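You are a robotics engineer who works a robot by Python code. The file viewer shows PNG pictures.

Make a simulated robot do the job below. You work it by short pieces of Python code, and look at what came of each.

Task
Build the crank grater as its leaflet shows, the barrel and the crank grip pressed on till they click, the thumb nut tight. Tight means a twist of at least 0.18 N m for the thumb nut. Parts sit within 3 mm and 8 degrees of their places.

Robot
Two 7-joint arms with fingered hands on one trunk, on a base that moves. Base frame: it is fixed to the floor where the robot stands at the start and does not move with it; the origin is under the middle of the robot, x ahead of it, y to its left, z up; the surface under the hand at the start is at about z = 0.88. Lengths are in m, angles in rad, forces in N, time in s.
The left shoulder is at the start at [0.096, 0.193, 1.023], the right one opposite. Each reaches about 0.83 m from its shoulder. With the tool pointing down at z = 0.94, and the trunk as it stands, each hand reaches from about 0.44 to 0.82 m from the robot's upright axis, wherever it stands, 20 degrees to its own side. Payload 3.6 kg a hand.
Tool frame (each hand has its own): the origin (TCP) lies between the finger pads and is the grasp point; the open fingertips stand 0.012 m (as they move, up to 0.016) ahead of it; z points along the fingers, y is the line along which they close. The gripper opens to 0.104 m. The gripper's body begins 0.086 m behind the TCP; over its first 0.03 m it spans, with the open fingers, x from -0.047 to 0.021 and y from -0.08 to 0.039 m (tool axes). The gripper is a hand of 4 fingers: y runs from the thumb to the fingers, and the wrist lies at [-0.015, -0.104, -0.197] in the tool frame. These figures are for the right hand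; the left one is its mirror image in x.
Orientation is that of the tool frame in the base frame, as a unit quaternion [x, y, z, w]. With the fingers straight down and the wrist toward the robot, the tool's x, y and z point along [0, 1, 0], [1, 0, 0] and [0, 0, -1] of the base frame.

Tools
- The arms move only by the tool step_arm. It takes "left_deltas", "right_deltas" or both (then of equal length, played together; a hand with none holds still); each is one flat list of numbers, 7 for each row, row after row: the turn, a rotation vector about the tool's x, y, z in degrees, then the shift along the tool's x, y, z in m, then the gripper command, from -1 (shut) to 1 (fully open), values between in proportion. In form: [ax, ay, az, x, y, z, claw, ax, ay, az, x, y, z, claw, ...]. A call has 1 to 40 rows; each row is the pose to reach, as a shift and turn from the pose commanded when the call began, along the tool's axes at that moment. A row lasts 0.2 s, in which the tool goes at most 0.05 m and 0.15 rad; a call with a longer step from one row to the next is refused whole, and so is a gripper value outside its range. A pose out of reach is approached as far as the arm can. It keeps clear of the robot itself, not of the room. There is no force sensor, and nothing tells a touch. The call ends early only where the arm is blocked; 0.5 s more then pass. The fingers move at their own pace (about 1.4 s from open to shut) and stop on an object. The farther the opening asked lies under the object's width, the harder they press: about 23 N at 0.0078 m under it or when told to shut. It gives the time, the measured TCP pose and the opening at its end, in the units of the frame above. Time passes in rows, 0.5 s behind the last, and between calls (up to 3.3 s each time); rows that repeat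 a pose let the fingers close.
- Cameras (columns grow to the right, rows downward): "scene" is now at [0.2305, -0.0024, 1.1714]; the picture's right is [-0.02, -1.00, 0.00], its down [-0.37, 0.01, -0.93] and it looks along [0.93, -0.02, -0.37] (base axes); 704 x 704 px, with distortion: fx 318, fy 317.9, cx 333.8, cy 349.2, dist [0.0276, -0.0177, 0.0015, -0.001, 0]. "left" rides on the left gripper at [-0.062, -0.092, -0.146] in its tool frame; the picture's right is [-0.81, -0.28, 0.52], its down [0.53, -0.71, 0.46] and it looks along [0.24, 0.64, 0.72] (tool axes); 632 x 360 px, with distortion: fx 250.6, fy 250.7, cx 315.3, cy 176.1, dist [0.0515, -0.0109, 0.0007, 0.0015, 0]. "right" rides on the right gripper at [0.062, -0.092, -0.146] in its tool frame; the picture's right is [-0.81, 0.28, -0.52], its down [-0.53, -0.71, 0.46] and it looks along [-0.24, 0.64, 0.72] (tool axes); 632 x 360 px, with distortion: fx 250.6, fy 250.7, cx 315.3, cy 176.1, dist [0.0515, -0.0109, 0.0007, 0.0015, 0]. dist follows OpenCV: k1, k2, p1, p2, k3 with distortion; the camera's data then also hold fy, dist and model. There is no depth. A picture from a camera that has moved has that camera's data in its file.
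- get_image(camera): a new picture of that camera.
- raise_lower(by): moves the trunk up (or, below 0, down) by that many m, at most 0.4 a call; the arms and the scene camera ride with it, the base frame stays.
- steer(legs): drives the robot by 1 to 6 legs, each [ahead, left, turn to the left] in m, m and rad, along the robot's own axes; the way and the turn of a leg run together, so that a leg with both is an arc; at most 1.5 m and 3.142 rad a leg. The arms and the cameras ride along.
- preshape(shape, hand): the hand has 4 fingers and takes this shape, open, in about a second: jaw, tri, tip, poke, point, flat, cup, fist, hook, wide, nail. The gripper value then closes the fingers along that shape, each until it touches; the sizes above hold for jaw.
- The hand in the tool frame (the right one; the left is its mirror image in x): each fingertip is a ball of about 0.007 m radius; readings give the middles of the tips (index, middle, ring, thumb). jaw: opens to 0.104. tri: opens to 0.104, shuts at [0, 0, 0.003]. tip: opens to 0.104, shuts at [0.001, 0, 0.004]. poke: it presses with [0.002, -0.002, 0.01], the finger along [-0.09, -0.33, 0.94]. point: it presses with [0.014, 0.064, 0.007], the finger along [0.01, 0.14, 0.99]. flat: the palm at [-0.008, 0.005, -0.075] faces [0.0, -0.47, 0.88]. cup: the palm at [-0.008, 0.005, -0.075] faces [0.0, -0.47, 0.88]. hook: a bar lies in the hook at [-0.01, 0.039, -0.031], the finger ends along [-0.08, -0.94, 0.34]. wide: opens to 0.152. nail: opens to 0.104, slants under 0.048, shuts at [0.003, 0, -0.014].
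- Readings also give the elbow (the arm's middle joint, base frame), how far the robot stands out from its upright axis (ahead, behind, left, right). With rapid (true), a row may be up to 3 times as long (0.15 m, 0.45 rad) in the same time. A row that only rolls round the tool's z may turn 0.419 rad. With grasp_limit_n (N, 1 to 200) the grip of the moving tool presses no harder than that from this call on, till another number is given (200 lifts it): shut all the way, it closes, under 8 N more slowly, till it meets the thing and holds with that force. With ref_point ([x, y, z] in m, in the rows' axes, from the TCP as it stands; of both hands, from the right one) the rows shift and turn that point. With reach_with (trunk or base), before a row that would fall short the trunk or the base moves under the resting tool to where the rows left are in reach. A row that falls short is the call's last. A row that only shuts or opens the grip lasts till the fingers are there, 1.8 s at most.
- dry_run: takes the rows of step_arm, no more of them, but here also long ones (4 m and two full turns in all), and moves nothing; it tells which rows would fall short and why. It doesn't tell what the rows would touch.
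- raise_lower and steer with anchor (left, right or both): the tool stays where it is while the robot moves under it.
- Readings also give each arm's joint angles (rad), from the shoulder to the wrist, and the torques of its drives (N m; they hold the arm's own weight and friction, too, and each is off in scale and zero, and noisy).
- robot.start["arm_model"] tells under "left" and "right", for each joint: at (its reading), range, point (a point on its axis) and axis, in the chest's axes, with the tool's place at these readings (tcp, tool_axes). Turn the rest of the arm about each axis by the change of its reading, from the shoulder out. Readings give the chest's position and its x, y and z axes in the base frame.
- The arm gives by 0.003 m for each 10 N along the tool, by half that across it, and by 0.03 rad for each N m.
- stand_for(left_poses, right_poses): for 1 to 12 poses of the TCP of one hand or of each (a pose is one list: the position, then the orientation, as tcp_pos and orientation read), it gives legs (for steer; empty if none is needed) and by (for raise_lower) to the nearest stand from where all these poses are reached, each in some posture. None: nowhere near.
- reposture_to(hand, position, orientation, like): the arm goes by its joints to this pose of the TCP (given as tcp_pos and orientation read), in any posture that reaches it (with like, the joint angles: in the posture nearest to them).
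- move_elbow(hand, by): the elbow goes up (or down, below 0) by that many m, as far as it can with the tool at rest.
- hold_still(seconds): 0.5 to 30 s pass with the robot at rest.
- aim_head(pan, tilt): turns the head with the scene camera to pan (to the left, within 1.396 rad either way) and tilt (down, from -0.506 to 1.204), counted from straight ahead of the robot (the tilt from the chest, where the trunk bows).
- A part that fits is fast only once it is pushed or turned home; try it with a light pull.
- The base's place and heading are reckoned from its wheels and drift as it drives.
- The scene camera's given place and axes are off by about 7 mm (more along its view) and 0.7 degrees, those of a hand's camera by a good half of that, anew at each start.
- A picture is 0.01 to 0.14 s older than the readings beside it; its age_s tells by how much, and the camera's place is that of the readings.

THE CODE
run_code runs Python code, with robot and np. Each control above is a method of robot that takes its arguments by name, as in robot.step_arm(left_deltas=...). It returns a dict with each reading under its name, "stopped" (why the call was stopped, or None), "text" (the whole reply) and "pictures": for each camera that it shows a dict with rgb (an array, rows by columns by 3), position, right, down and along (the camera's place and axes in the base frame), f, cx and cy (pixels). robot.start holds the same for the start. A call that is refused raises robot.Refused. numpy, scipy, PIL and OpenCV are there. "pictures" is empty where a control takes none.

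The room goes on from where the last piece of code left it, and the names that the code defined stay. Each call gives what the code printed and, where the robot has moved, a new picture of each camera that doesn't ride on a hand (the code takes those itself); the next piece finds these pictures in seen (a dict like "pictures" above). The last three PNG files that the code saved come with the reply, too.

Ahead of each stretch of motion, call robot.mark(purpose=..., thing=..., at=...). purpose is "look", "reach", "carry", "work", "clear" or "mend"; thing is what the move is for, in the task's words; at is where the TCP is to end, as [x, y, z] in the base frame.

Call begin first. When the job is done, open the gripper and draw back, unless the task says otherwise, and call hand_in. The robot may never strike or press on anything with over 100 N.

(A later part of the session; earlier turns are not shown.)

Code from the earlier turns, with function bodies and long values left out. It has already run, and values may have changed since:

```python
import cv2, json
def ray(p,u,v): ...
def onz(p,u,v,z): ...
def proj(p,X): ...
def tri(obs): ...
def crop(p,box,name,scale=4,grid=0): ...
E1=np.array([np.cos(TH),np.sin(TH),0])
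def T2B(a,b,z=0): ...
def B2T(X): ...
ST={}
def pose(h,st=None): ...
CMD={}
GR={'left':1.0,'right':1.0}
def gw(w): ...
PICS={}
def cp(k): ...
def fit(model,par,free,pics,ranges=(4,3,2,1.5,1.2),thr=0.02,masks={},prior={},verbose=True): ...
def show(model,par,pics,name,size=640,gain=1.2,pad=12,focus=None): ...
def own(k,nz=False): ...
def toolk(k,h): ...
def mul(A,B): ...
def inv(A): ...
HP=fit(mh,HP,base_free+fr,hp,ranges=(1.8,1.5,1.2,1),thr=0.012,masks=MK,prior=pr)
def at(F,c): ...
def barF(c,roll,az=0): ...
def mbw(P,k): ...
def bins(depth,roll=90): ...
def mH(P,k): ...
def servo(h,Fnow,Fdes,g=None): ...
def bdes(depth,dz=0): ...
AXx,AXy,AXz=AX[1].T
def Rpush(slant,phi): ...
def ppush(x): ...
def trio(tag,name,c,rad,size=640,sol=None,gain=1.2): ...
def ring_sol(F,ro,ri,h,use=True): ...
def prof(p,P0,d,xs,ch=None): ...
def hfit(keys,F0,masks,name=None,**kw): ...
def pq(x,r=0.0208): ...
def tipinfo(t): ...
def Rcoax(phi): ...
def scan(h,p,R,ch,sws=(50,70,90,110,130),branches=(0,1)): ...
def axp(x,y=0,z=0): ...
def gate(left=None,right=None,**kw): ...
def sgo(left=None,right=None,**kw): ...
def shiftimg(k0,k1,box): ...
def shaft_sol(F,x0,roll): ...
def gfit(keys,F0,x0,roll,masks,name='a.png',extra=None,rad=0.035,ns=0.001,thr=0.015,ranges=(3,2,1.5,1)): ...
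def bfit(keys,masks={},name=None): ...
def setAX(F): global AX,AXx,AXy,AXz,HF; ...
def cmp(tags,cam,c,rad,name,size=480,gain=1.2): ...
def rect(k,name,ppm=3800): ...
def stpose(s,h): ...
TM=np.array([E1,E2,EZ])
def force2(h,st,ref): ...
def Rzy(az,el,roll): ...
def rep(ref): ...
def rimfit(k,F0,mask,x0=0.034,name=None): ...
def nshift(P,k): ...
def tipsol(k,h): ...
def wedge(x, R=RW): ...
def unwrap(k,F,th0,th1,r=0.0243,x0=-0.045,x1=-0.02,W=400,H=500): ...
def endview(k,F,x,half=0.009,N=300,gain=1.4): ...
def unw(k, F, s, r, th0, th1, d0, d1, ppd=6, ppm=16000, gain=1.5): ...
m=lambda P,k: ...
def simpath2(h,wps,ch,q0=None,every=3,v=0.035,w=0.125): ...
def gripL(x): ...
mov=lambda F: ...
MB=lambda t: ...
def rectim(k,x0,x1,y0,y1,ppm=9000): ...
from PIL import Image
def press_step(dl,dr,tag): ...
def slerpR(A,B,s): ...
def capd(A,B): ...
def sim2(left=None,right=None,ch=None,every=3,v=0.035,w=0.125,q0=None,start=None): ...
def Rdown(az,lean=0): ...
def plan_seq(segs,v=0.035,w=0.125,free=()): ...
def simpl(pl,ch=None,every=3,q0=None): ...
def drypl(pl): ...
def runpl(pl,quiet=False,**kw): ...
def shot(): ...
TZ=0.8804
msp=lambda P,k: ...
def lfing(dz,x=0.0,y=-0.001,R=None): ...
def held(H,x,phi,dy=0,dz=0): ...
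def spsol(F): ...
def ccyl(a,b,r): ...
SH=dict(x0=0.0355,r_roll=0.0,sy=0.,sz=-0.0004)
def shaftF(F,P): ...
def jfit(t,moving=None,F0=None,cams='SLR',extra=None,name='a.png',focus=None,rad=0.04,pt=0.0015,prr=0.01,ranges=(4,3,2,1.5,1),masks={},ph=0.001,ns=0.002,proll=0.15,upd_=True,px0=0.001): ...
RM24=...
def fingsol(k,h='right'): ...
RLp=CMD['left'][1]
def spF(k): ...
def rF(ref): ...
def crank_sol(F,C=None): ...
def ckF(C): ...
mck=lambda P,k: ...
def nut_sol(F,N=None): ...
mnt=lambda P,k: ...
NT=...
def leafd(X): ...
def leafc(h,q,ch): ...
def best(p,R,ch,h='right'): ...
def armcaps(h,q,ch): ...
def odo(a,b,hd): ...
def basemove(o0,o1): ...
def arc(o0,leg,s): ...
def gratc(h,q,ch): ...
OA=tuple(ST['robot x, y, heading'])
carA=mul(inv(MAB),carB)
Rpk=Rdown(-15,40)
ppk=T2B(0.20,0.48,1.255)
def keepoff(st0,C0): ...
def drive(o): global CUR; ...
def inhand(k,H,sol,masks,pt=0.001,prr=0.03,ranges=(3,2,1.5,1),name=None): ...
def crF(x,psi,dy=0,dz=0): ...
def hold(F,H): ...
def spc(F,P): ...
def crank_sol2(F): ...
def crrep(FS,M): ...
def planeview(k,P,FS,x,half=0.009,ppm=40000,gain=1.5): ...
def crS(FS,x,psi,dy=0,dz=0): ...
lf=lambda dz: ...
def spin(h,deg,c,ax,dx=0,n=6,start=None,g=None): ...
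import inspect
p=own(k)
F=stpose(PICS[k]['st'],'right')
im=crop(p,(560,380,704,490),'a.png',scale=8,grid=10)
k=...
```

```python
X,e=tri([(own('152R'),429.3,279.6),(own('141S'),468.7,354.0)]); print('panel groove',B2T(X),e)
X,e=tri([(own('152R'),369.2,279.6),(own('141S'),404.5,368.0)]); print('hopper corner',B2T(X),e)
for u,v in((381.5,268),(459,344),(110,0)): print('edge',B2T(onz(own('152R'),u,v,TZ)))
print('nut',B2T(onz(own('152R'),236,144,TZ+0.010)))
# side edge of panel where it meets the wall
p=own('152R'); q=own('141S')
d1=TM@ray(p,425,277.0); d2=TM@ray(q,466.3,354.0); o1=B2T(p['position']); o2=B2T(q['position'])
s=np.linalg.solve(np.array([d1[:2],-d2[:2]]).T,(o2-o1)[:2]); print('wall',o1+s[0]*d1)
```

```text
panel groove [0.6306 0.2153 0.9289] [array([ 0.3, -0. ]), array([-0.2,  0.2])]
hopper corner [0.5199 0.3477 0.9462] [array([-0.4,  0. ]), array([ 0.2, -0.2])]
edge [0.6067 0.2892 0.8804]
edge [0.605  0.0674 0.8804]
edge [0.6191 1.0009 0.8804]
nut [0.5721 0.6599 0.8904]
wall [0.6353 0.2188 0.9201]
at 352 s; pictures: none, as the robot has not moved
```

```python
OC=odo(-0.18,0.45,52)
carC=(T2B(0.42,0.52,1.125),Rdown(25)); carA2=mul(inv(basemove(OA,OC)),carC); print(B2T(carA2[0]),B2T(carA[0]))
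pr,Rr=CMD['right']; gO=gw(0.042)
segs=[dict(left=[lfing(0.06,x=-0.001,y=0)],right=[(pr+AXx*0.055,Rr,GR['right'])],n=4),
      dict(left=[(T2B(0.27,0.33,1.17),slerpR(RLp,Rpk,0.4),-1),(ppk,Rpk,-1)],right=[(axp(0.18,-0.03,0.05),slerpR(Rr,carA2[1],0.35),gO),(*carA2,gO)],v=0.04,w=0.14)]
pl=plan_seq(segs); print(len(pl['right'])); q=simpl(pl); print(drypl(pl))
```

```text
[0.351  0.0399 1.125 ] [ 0.2722 -0.041   1.125 ]
16
0  | l [0.3  0.26 1.07] [ 2.4  0.  -1.6  1.7  1.3 -1.1  1.1] e0.000 elb[0.09 0.58 1.27] leaf 0.177 | r [0.36 0.14 1.02] [ 1.5  1.7 -1.4  1.9 -0.2  0.5 -2.7] e0.000 elb[ 0.02 -0.16  1.18] leaf 0.502 | arms 0.102
3  | l [0.3  0.26 1.11] [ 2.5  0.  -1.6  1.6  1.4 -1.2  1. ] e0.000 elb[0.09 0.58 1.29] leaf 0.195 | r [0.36 0.1  1.02] [ 1.5  1.8 -1.4  1.8 -0.1  0.6 -2.7] e0.000 elb[ 0.01 -0.16  1.19] leaf 0.535 | arms 0.154
6  | l [0.28 0.31 1.15] [ 2.5  0.3 -1.5  1.9  1.2 -1.2  1.2] e0.000 elb[0.05 0.65 1.31] leaf 0.215 | r [0.33 0.06 1.05] [ 1.4  1.9 -1.1  1.9 -0.5  0.7 -2.5] e0.000 elb[-0.02 -0.16  1.23] leaf 0.535 | arms 0.198
9  | l [0.25 0.36 1.19] [ 2.6  0.5 -1.5  2.2  1.2 -1.1  1.3] e0.000 elb[0.01 0.7  1.31] leaf 0.237 | r [0.33 0.05 1.08] [ 1.2  2.1 -0.8  1.9 -0.9  0.8 -2.4] e0.000 elb[-0.03 -0.15  1.28] leaf 0.535 | arms 0.213
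12  | l [0.23 0.42 1.22] [ 2.6  0.8 -1.4  2.3  1.1 -1.1  1.2] e0.000 elb[-0.05  0.76  1.29] leaf 0.212 | r [0.34 0.04 1.1 ] [ 0.9  2.2 -0.4  2.  -1.1  0.8 -2.3] e0.000 elb[-0.02 -0.12  1.33] leaf 0.535 | arms 0.244
15  | l [0.2  0.48 1.25] [ 2.6  1.  -1.3  2.4  1.1 -1.   1.2] e0.000 elb[-0.13  0.8   1.26] leaf 0.191 | r [0.35 0.04 1.12] [ 0.7  2.4 -0.3  2.1 -1.4  0.8 -2.2] e0.000 elb[-0.01 -0.08  1.38] leaf 0.520 | arms 0.275
True
at 352 s; pictures: scene
```

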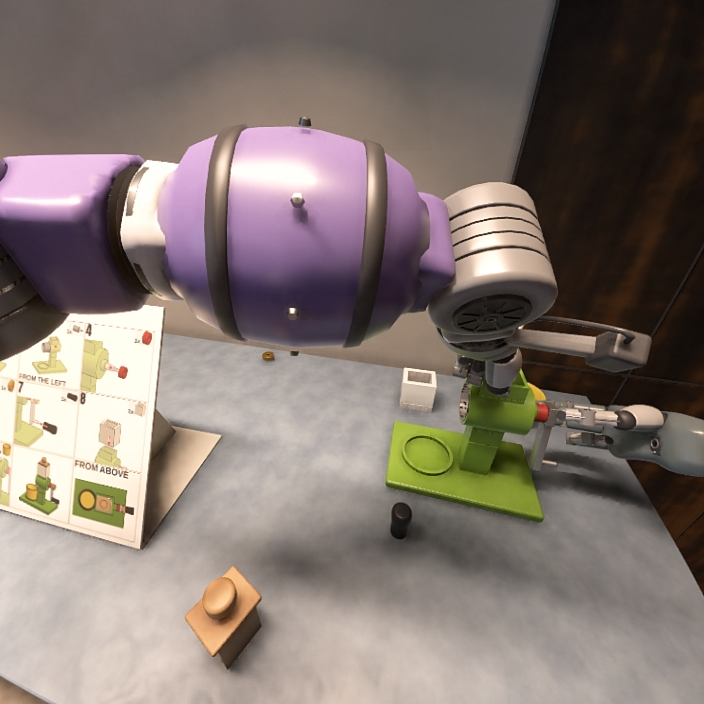

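```python
robot.mark(purpose='clear',thing='crank',at=[float(x) for x in carA2[0]])
runpl(pl,grasp_limit_n=200)
robot.mark(purpose='reach',thing='thumb nut',at=[float(x) for x in T2B(NT['a'],NT['b']-0.003,0.892)])
drive(OC)
t=shot(); print(t)
Image.fromarray(np.vstack([cv2.resize(PICS[t+c]['rgb'],None,fx=2,fy=2,interpolation=cv2.INTER_CUBIC) for c in 'R'])).save('lr.png')
```

```text
left T [0.1992 0.4794 1.2576] cmd-meas mm [ 0.8  0.6 -2.6] 0.52deg w 0.0961 q [2.571, 1.026, -1.33, 2.424, 1.122, -1.0, 1.148] elb [-0.124  0.795  1.262] leaf 0.355
right T [0.349  0.0377 1.1258] cmd-meas mm [ 2.   2.1 -0.8] 0.51deg w 0.0431 q [0.833, 2.107, -0.168, 2.056, -1.536, 1.1, -2.208] elb [ 0.003 -0.122  1.321] leaf 0.630
odo [-0.1806  0.454 ] 52.49751857636219 chest z 1.1769
left T [0.0525 0.8192 1.2589] cmd-meas mm [ 0.4  0.9 -2.6] 0.52deg w 0.0961 q [2.569, 1.025, -1.332, 2.424, 1.122, -0.998, 1.15] elb [-0.392  0.908  1.263] leaf 0.477
right T [0.4182 0.5293 1.1232] cmd-meas mm [ 0.5  2.9 -0.8] 0.51deg w 0.0431 q [0.831, 2.107, -0.166, 2.054, -1.534, 1.101, -2.208] elb [0.214 0.208 1.324] leaf 0.248
167
at 357 s; pictures: scene, lr.png
```

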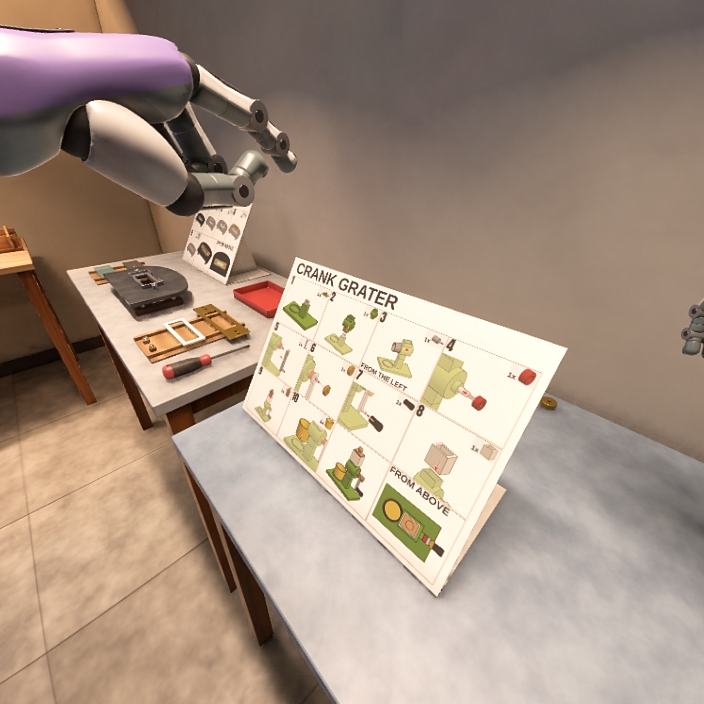

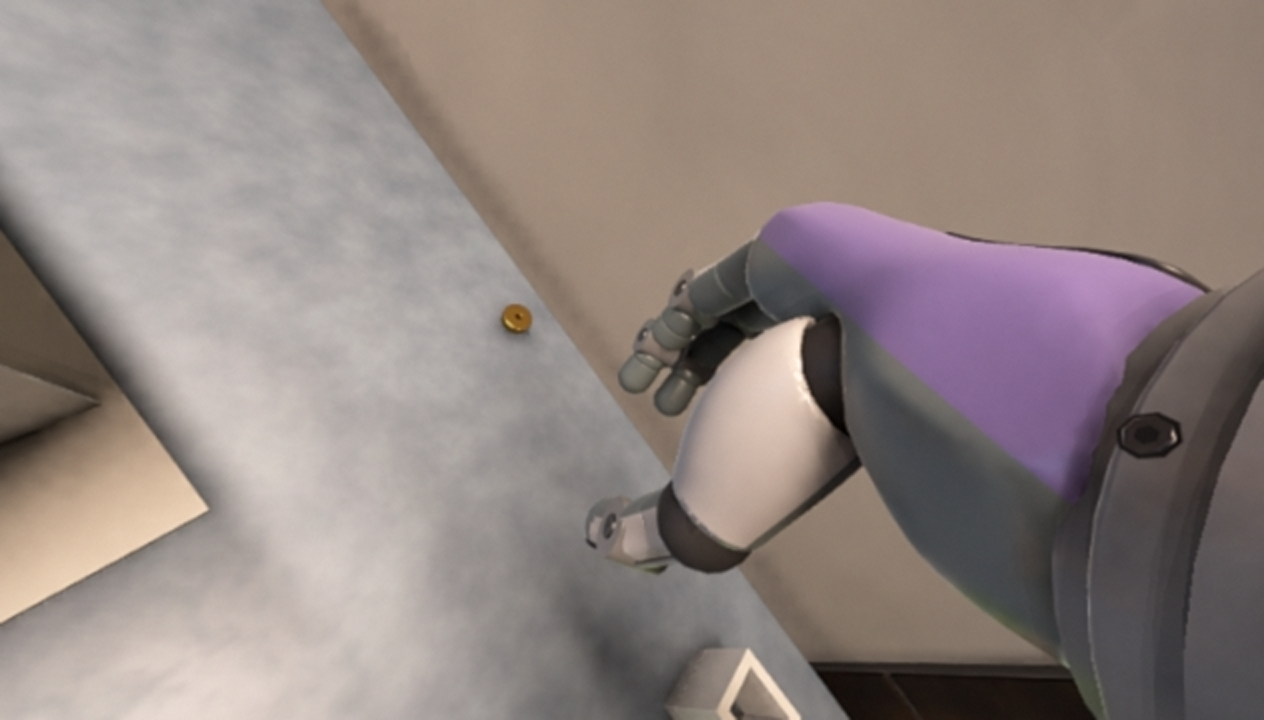

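```python
def nutfit(keys,a0,b0,name='a.png',free=(),masks={}):
    P=dict(a=a0,b=b0,R=NT['R'],z0=NT['z0'],z1=NT['z1'],rn=NT['rn'],ri=NT['ri'])
    m=lambda P,k:nut_sol((T2B(P['a'],P['b'],TZ),np.eye(3)),P)
    ps={k:own(k) for k in keys}
    P=fit(m,P,['a','b']+list(free),ps,ranges=(3,2,1.5,1),thr=0.015,masks=masks); show(m,P,ps,name,size=600); return P
x=B2T(onz(own(t+'R'),258,159,TZ+0.009)); print(x)
P=nutfit([t+'R'],x[0],x[1]); nT=np.array([P['a'],P['b']])
Rn=Rdown(33,0.3)
segs=[dict(right=[(T2B(nT[0]-0.012,nT[1]-0.01,0.98),Rn,gO),(T2B(nT[0]-0.002,nT[1],0.922),Rn,gO)],v=0.04,ease=True)]
pl=plan_seq(segs); print(len(pl['right'])); q=simpl(pl,every=2); print(drypl(pl))
```

```text
[0.5747 0.6603 0.8894]
a=574.74(0.48)  b=660.39(0.40)
    167R 38 / 38 med 0.27
9
0  | r [0.43 0.54 1.11] [ 0.7  2.1 -0.1  2.  -1.6  1.1 -2.2] e0.000 elb[0.23 0.22 1.32] leaf 0.121 | arms 0.275
2  | r [0.48 0.58 1.06] [ 0.3  2.1  0.   1.8 -1.6  0.9 -2.2] e0.000 elb[0.26 0.27 1.31] leaf 0.094 | arms 0.275
4  | r [0.53 0.62 1.02] [-0.   2.1  0.2  1.6 -1.6  0.7 -2.3] e0.000 elb[0.29 0.33 1.3 ] leaf 0.110 | arms 0.275
6  | r [0.57 0.65 0.96] [-0.4  2.2  0.4  1.3 -1.4  0.5 -2.5] e0.000 elb[0.31 0.38 1.27] leaf 0.142 | arms 0.275
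8  | r [0.57 0.66 0.92] [-0.5  2.3  0.4  1.3 -1.4  0.5 -2.4] e0.000 elb[0.32 0.4  1.25] leaf 0.133 | arms 0.275
True
at 357 s; pictures: scene, a.png
```

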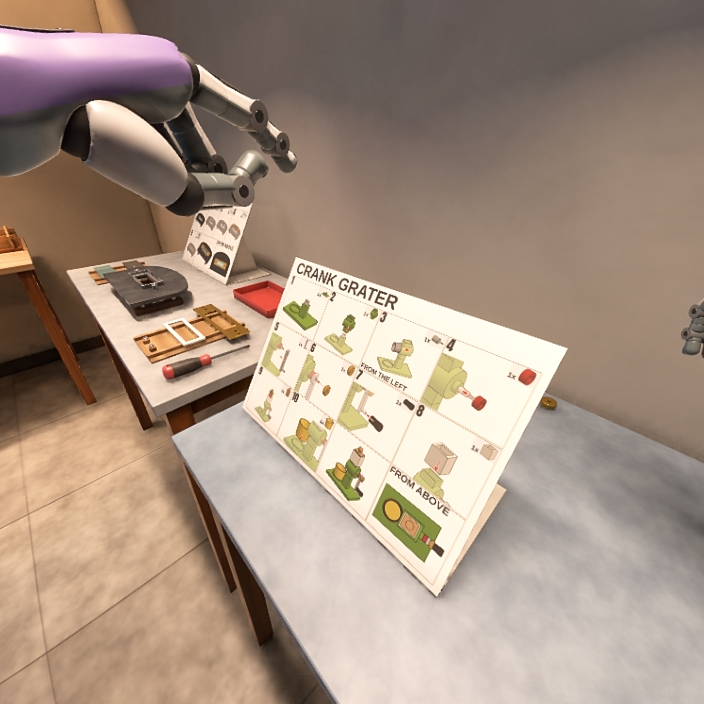

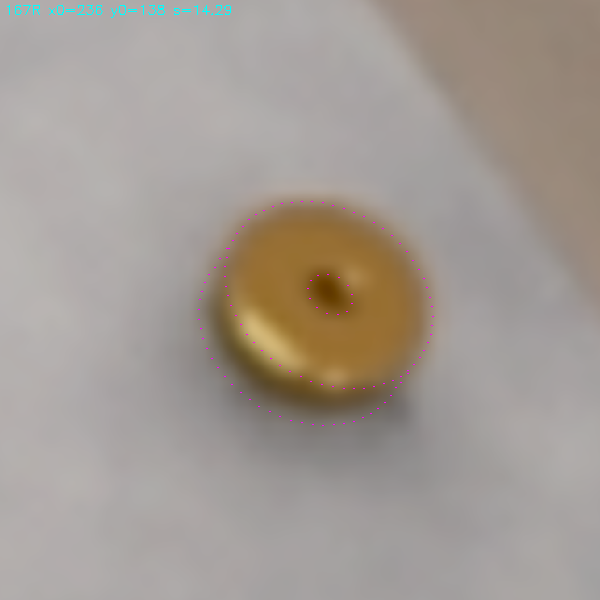

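```python
runpl(pl,grasp_limit_n=200)
t=shot(); print(t)
P=nutfit([t+'R'],nT[0],nT[1])
Image.fromarray(np.vstack([cv2.resize(PICS[t+c]['rgb'],None,fx=2,fy=2,interpolation=cv2.INTER_CUBIC) for c in 'R'])).save('lr.png'); print(ST['right_fingertips'])
```

```text
left T [0.0517 0.8163 1.258 ] cmd-meas mm [ 1.2  3.8 -1.7] 0.55deg w 0.0961 q [2.571, 1.025, -1.332, 2.424, 1.122, -1.002, 1.15] elb [-0.392  0.906  1.263] leaf 0.477
right T [0.5726 0.6554 0.9234] cmd-meas mm [ 0.2  5.  -1.4] 0.09deg w 0.0431 q [-0.527, 2.246, 0.403, 1.276, -1.442, 0.473, -2.428] elb [0.317 0.395 1.25 ] leaf 0.190
168
a=574.17(0.13)  b=661.20(0.12)
    168R 84 / 85 med 0.27
[[0.0095, 0.0279, 0.0041], [-0.0095, 0.0276, 0.0039], [-0.024, -0.007, -0.0559], [0.0002, -0.03, 0.0036]]
at 360 s; pictures: scene, a.png, lr.png
```

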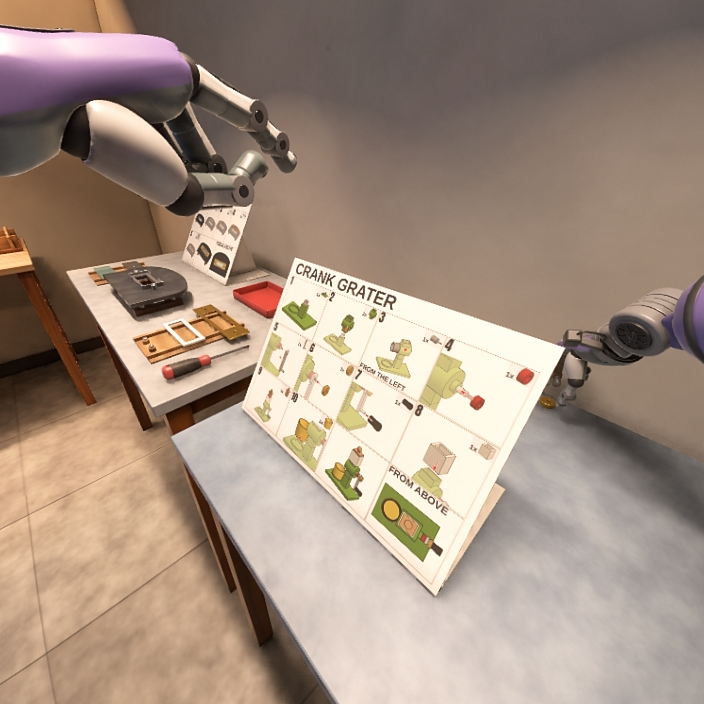

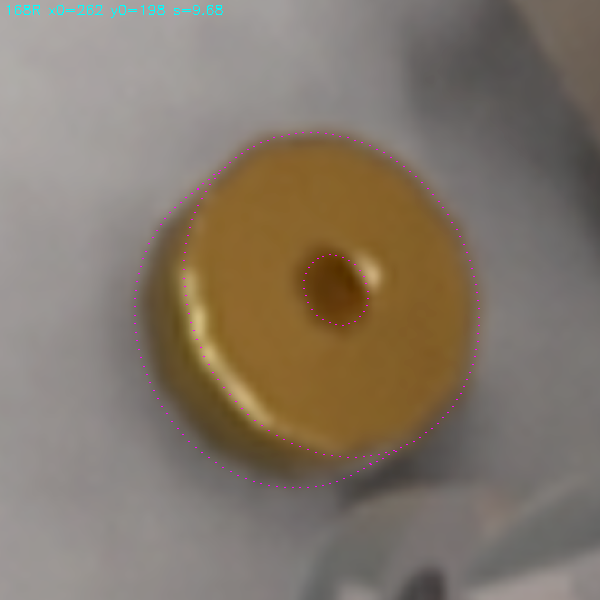

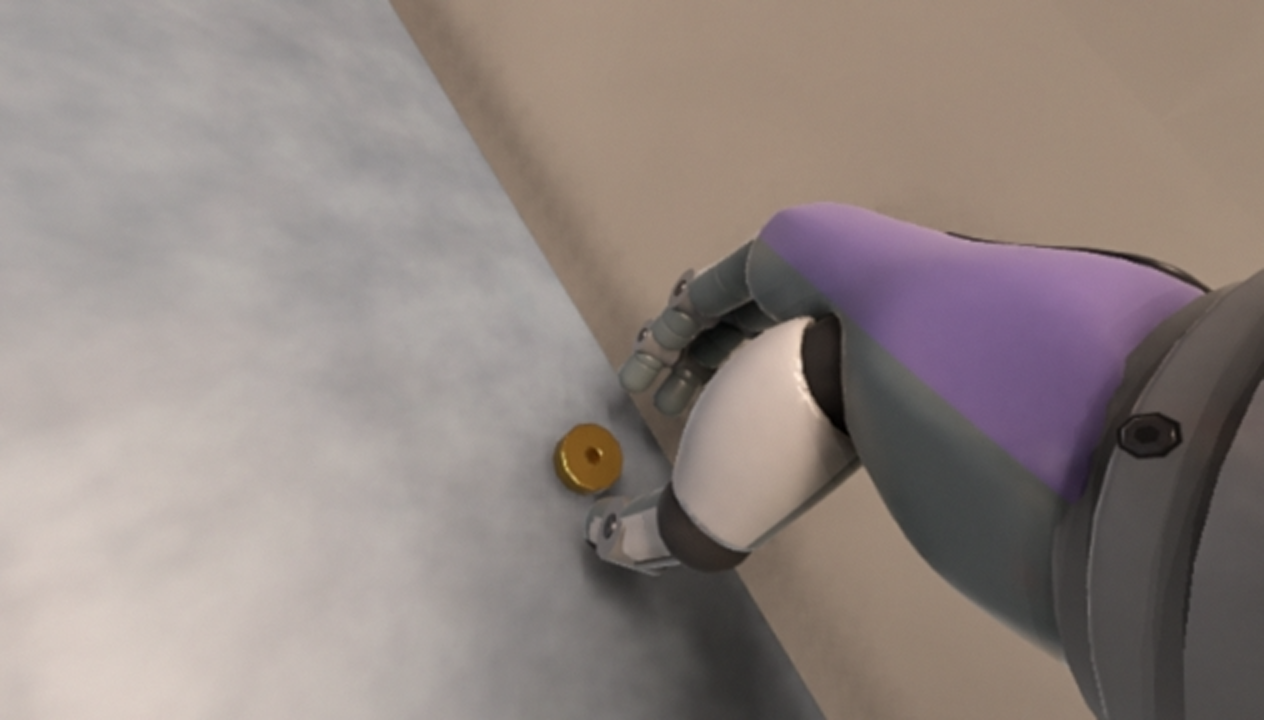

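```python
P=nutfit(['167R',t+'R'],0.5742,0.6612,free=('R','z0','z1','ri'))
P=nutfit([t+'R'],0.5742,0.6612,free=('R','z0','ri'))
Ft=toolk(t+'R','right'); pc=T2B(P['a'],P['b'],TZ+0.008); print('nut in tool',np.round(Ft[1].T@(pc-Ft[0])*1000,1),'toolk-pose',np.round((Ft[0]-pose('right')[0])*1000,1), 'z axis',TM@Ft[1][:,2])
```

```text
a=575.11(0.94)  b=661.18(0.11)  R=13.98(0.14)  z0=2.87(1.54)  z1=10.68(1.42)  ri=2.99(0.22)
    167R 38 / 38 med 0.29    168R 86 / 87 med 0.15
a=574.06(0.13)  b=661.18(0.11)  R=13.86(0.10)  z0=4.47(0.45)  ri=3.01(0.22)
    168R 86 / 87 med 0.14
nut in tool [ 3.4  3.8 35.1] toolk-pose [-0.2  0.9  0.1] z axis [ 0.0043 -0.0021 -1.    ]
at 360 s; pictures: a.png
```

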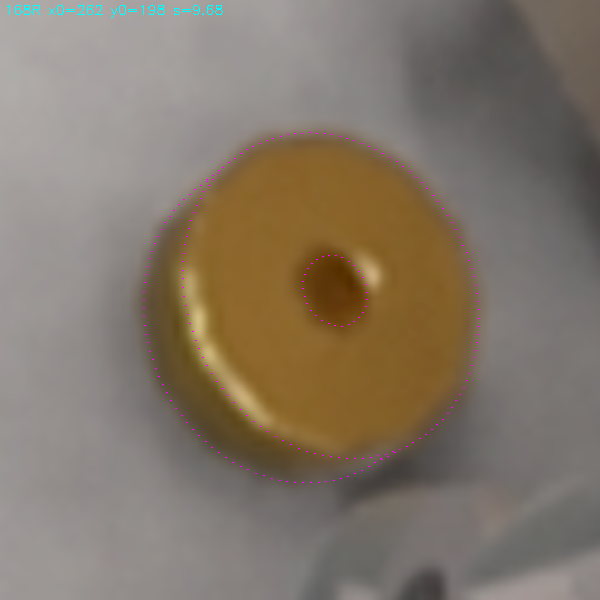

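```python
NT.update(R=0.0138,z0=0.0042,z1=0.012)
ref=ST
d=Ft[1]@np.array([0.0034,0.0038,0.0308])
p0,R0=CMD['right']
dl=d*np.array([1,1,0])
pl=plan_seq([dict(right=[(p0+dl+[0,0,d[2]*0.45],R0,gO)],n=2),dict(right=[(p0+d,R0,gO)],n=3)])
runpl(pl,grasp_limit_n=200); print(force2('right',ST,ref))
t=shot(); print(t)
P=nutfit([t+'R'],0.5742,0.6612,masks={t+'R':RM24[t+'R'] if isinstance(RM24,dict) else []})
Ft=toolk(t+'R','right'); pc=T2B(P['a'],P['b'],TZ+0.008); print('nut in tool',np.round(Ft[1].T@(pc-Ft[0])*1000,1),B2T(Ft[0]))
crop(own(t+'R'),(270,160,380,300),'b.png',scale=6,grid=10)
```

```text
left T [0.0517 0.8165 1.258 ] cmd-meas mm [ 1.2  3.6 -1.7] 0.50deg w 0.0961 q [2.571, 1.025, -1.332, 2.424, 1.122, -1.002, 1.15] elb [-0.392  0.906  1.263] leaf 0.476
right T [0.574  0.6609 0.8925] cmd-meas mm [ 0.3  4.3 -1.3] 0.16deg w 0.0431 q [-0.623, 2.279, 0.407, 1.23, -1.449, 0.405, -2.389] elb [0.32  0.411 1.235] leaf 0.184
[ 0.9 -0.4 -0.6]
169
a=574.01(0.11)  b=660.74(0.10)
    169R 93 / 94 med 0.21
nut in tool [-0.4  0.   4.3] [0.5737 0.6611 0.8927]
at 361 s; pictures: scene, a.png, b.png
```

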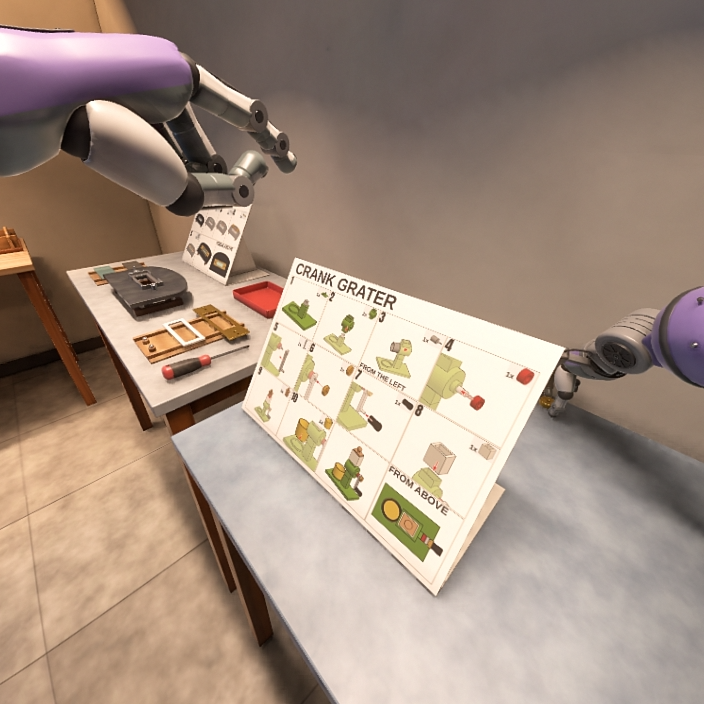

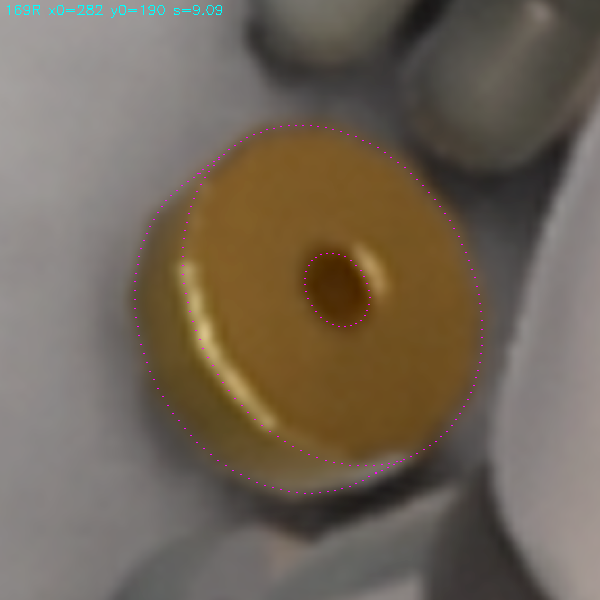

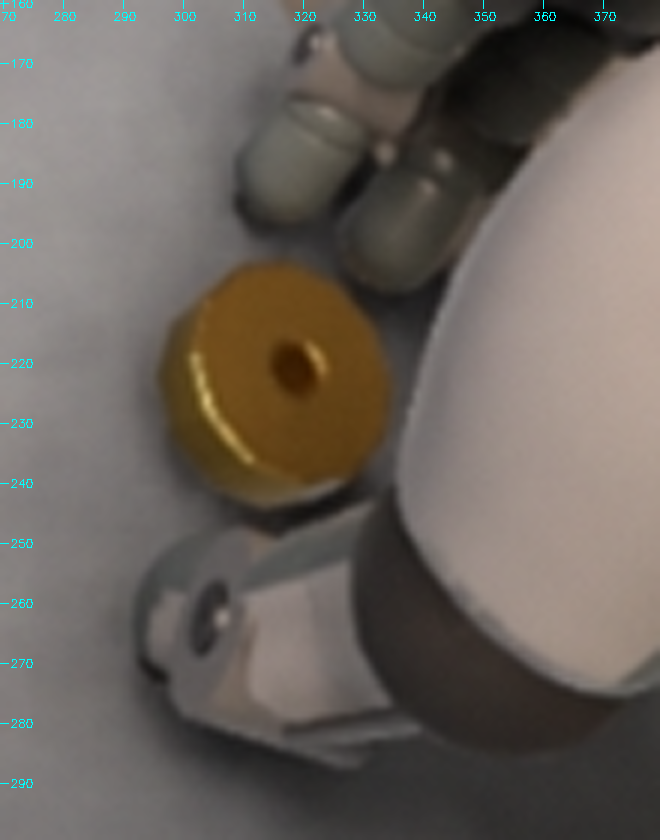

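```python
p0,R0=CMD['right']
runpl({'right':[(p0,R0,-1)]},grasp_limit_n=14); print(ST['right_fingertips'],force2('right',ST,ref))
t=shot(); print(t)
crop(own(t+'R'),(270,160,380,300),'b.png',scale=6,grid=10)
```

```text
left T [0.0516 0.8164 1.258 ] cmd-meas mm [ 1.3  3.7 -1.7] 0.50deg w 0.0961 q [2.571, 1.025, -1.332, 2.424, 1.122, -1.002, 1.15] elb [-0.392  0.906  1.263] leaf 0.477
right T [0.574  0.6605 0.892 ] cmd-meas mm [ 0.3  4.7 -0.8] 0.15deg w 0.0207 q [-0.623, 2.278, 0.407, 1.23, -1.449, 0.405, -2.389] elb [0.32  0.41  1.235] leaf 0.184
[[0.0087, 0.0159, 0.0047], [-0.0077, 0.0152, 0.0041], [-0.0252, -0.0067, -0.0592], [0.0012, -0.0185, 0.0015]] [-0.6 -1.2  1.1]
170
at 363 s; pictures: scene, b.png
```

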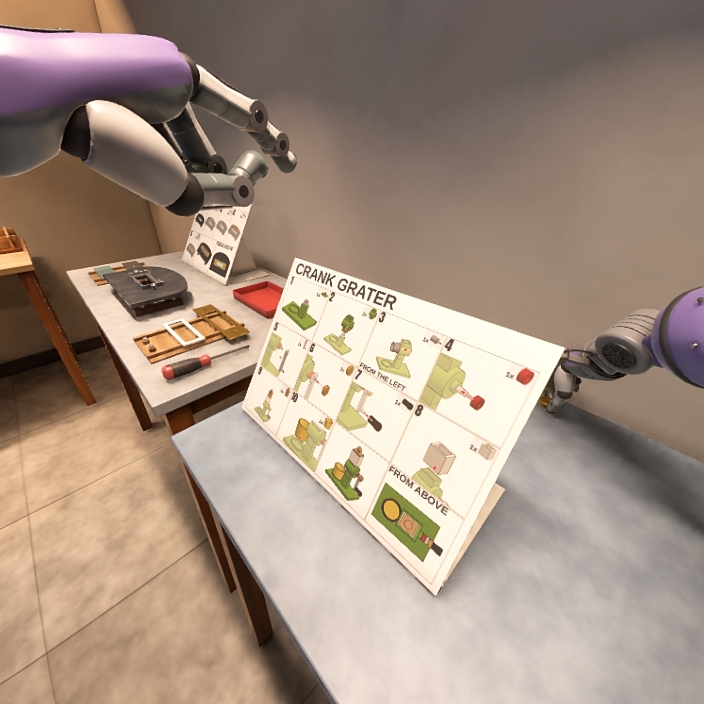

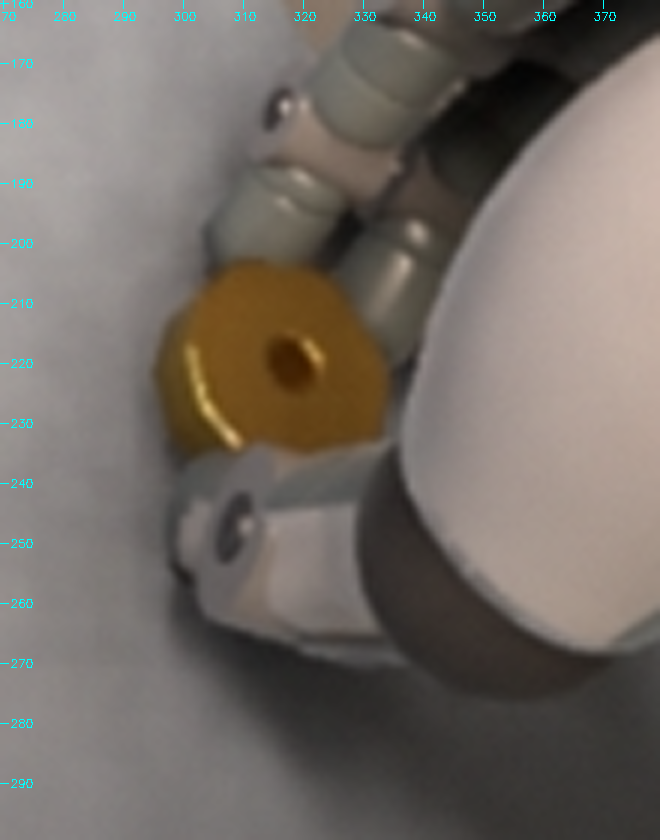

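```python
Fn=(T2B(P['a'],P['b'],TZ),np.eye(3)); H0=mul(inv(toolk(t+'R','right')),Fn)
robot.mark(purpose='carry',thing='thumb nut',at=[float(x) for x in axp(0.09)])
p0,R0=CMD['right']
segs=[dict(right=[(p0+[0,0,0.016]-E1*0.002,R0,-1)],n=2),dict(right=[(T2B(0.555,0.65,0.98),R0,-1),(*carC,-1)],v=0.04)]
pl=plan_seq(segs); runpl(pl,grasp_limit_n=14)
t=shot(); print(t,ST['right_fingertips'])
RMn=[[(280,236),(312,232),(336,231),(338,190),(420,150),(420,300),(280,300)]]
Hn=inhand(t+'R',H0,nut_sol,RMn,name='a.png',prr=0.05); print(np.round(Hn[0]*1000,2),np.round(np.degrees(Hn[1][:,2]),2),np.round(H0[0]*1000,2),np.round(np.degrees(H0[1][:,2]),2))
```

```text
left T [0.0514 0.8165 1.2579] cmd-meas mm [ 1.5  3.7 -1.6] 0.56deg w 0.0961 q [2.571, 1.025, -1.33, 2.423, 1.124, -1.0, 1.148] elb [-0.392  0.906  1.262] leaf 0.477
right T [0.4189 0.5159 1.128 ] cmd-meas mm [ 1.1  4.1 -3. ] 0.49deg w 0.0186 q [0.92, 2.098, -0.23, 2.066, -1.539, 1.114, -2.231] elb [0.209 0.195 1.315] leaf 0.260
171 [[0.0087, 0.0159, 0.0047], [-0.0093, 0.0142, 0.0041], [-0.025, -0.0042, -0.0659], [0.0012, -0.0185, 0.0015]]
mx=0.02(0.38)  my=-0.12(0.54)  mz=0.01(0.68)  r_mx=0.35(1.20)  r_my=-2.66(1.21)  r_mz=-0.02(2.86)
    171R 65 / 94 med 0.17
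[-0.03  0.12 11.89] [  2.45   0.57 -57.24] [-0.06  0.24 11.88] [ -0.22   0.22 -57.29]
at 365 s; pictures: scene, a.png
```

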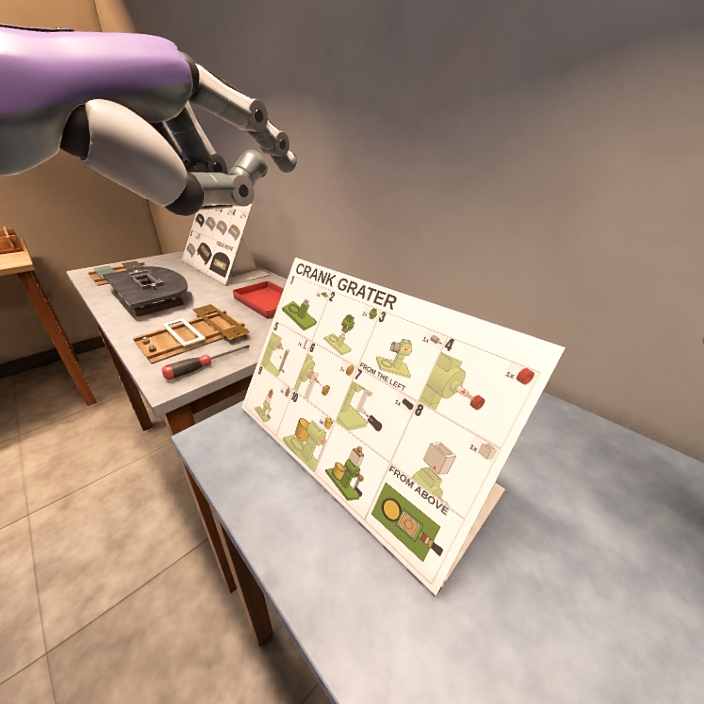

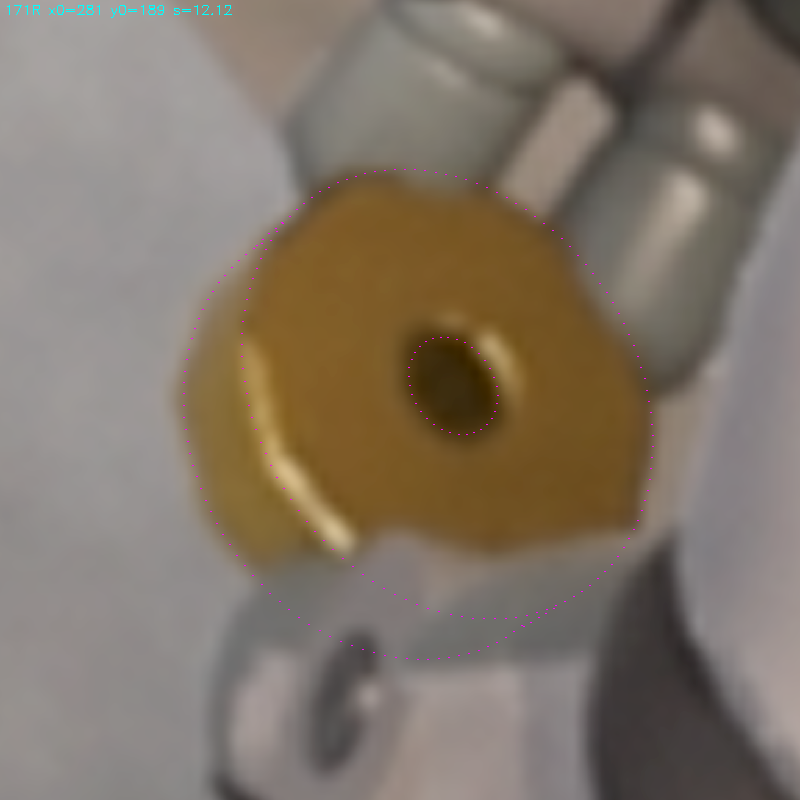

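```python
drive(OA)
t=shot(); print(t)
crk=lambda F,P:spc(F,P)+crank_sol(crS(at(shaftF(F,P),[0,0,HP['ah']]),0.0629,253))
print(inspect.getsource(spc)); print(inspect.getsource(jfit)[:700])
Image.fromarray(np.vstack([cv2.resize(PICS[t+c]['rgb'],None,fx=2,fy=2,interpolation=cv2.INTER_CUBIC) for c in 'LR'])).save('lr.png')
```

```text
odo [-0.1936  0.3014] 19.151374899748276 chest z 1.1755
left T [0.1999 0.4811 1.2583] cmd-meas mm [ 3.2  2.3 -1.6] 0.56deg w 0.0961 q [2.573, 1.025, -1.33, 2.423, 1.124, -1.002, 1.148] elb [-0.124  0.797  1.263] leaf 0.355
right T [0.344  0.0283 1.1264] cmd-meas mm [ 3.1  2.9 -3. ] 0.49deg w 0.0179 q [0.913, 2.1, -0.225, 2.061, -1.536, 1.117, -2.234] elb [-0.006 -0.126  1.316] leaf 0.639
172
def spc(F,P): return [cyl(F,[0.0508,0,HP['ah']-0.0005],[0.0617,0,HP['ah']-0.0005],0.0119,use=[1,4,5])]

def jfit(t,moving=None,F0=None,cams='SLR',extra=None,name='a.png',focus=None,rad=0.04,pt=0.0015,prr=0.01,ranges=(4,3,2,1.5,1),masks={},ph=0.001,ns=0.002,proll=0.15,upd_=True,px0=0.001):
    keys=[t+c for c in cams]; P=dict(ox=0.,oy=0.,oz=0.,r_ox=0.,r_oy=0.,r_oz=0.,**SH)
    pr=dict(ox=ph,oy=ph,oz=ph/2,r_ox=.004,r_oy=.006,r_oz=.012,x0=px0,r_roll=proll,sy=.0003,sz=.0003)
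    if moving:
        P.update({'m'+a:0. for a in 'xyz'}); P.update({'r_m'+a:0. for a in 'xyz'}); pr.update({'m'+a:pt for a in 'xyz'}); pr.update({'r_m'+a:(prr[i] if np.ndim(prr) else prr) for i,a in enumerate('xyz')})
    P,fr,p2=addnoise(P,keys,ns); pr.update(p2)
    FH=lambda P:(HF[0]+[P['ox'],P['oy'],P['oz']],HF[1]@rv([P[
at 368 s; pictures: scene, lr.png
```

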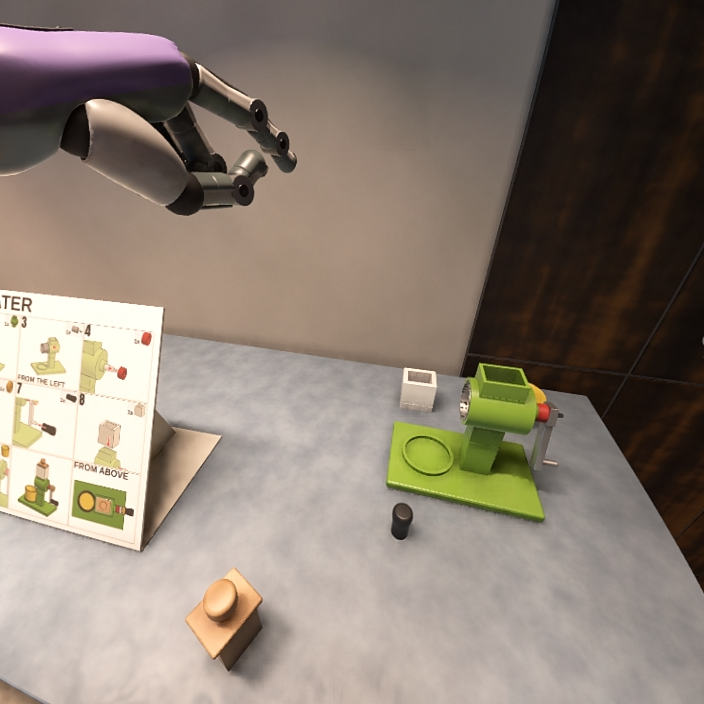

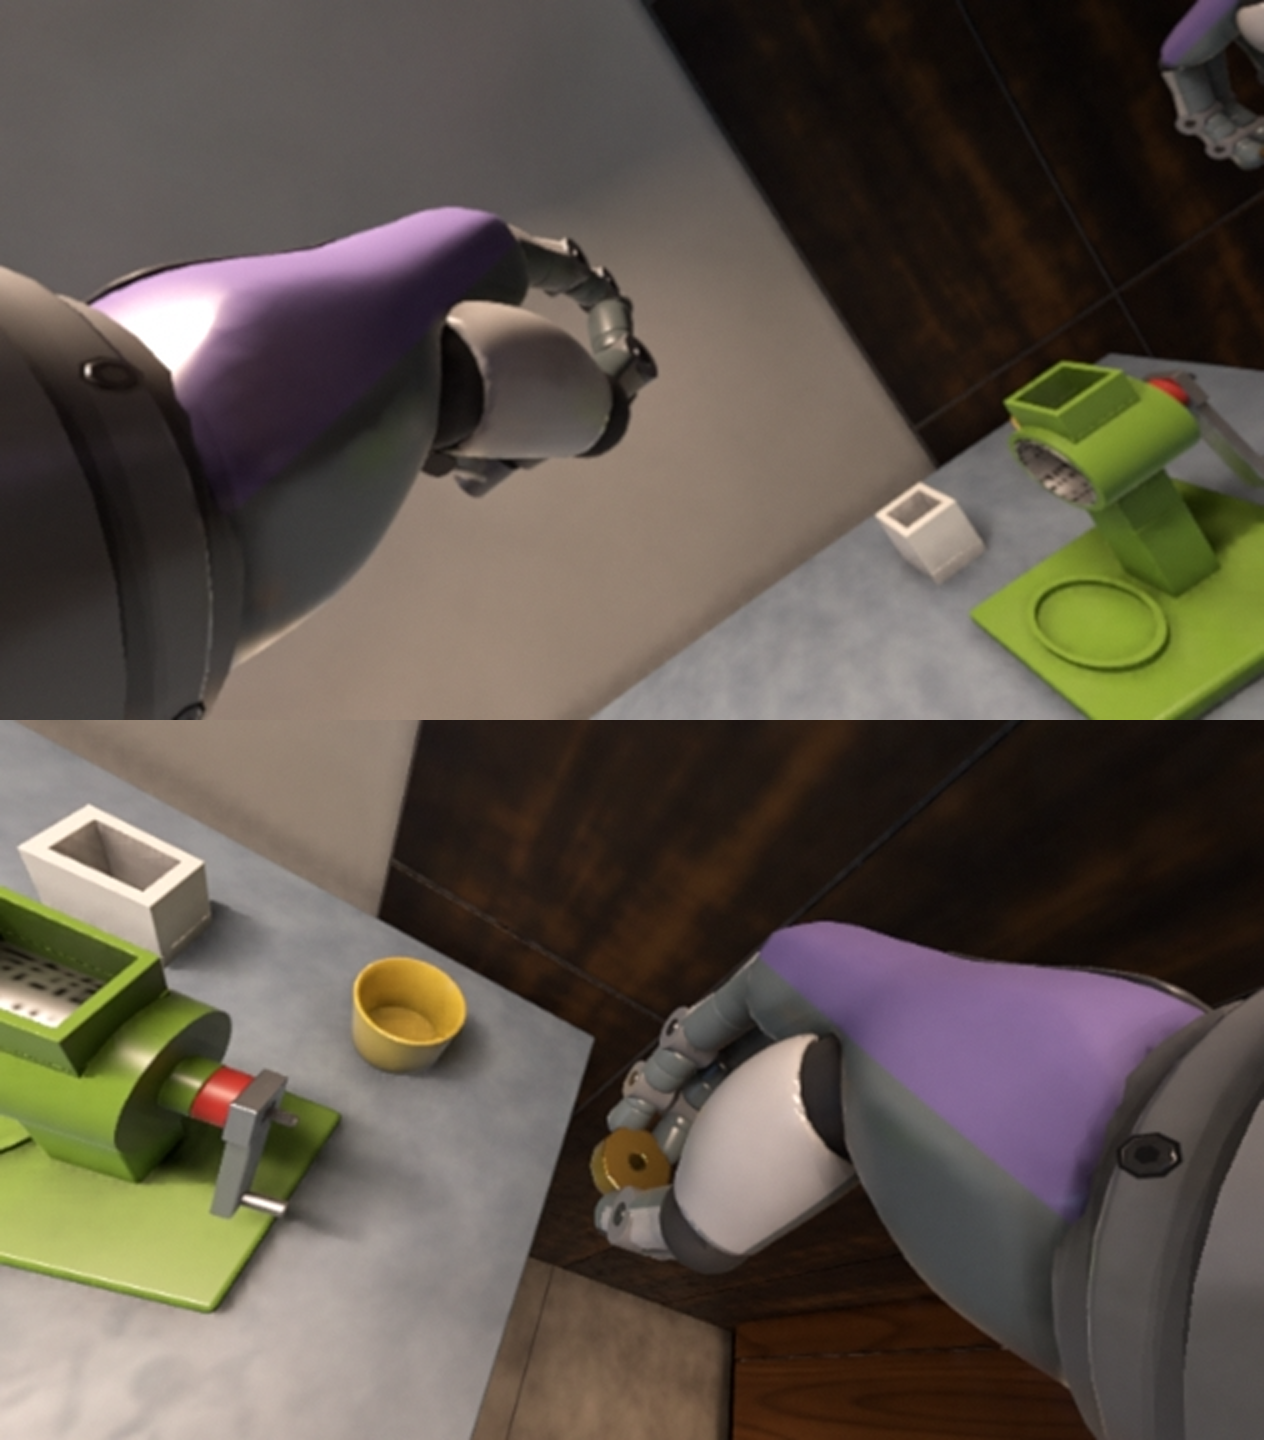

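```python
print(ST['right_fingertips'])
F0=crF(0.0629,253)
SH['r_roll']=np.radians(253-270)
F,FS,M,P=jfit(t,crank_sol,F0,extra=spc,ranges=(6,5,4,3,2,1.5,1),ph=0.006,pt=0.006,prr=(0.01,0.01,0.05),focus=axp(0.03),rad=0.1,proll=0.1)
crrep(FS,M)
Hn2=inhand(t+'R',Hn,nut_sol,RMn,name='b.png',prr=0.05); print(np.round(Hn2[0]*1000,2),np.round(np.degrees(Hn2[1][:,2]),2))
```

```text
[[0.0085, 0.0167, 0.0044], [-0.0097, 0.0143, 0.0029], [-0.025, -0.0042, -0.0659], [0.0001, -0.0184, 0.0035]]
ox=-0.39(1.16)  oy=0.64(1.12)  oz=0.50(1.09)  r_ox=-0.03(0.10)  r_oy=-0.06(0.09)  r_oz=0.74(0.10)  x0=34.24(0.33)  r_roll=-17.01(5.73)  sy=0.14(0.21)  sz=-0.43(0.27)  mx=0.89(1.16)  my=0.38(1.13)  mz=-0.30(1.11)  r_mx=-0.26(0.39)  r_my=-0.80(0.12)  r_mz=0.63(0.22)  n_172Sx=-0.61(1.19)  n_172Sy=0.59(1.12)  n_172Sz=0.76(1.11)  n_172Lx=-0.43(1.21)  n_172Ly=0.31(1.14)  n_172Lz=-0.39(1.13)  n_172Rx=1.10(1.15)  n_172Ry=-0.80(1.13)  n_172Rz=-0.19(1.11)
    172S 381 / 386 med 0.28    172L 359 / 386 med 0.36    172R 442 / 464 med 0.21
part in shaft frame mm [63.48  0.21 -0.44] axis tilt y,z deg [-0.26  0.63] phi -16.3
crank: pos [63.48  0.21 -0.44] psi 253.7 normal y,z deg [-0.26  0.63]
mx=0.18(0.38)  my=-0.34(0.57)  mz=-0.33(0.71)  r_mx=0.01(1.30)  r_my=-0.14(1.22)  r_mz=-0.06(2.86)
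    172R 60 / 95 med 0.30
[ 0.15 -0.22 11.56] [  2.58   0.58 -57.23]
at 368 s; pictures: a.png, b.png
```

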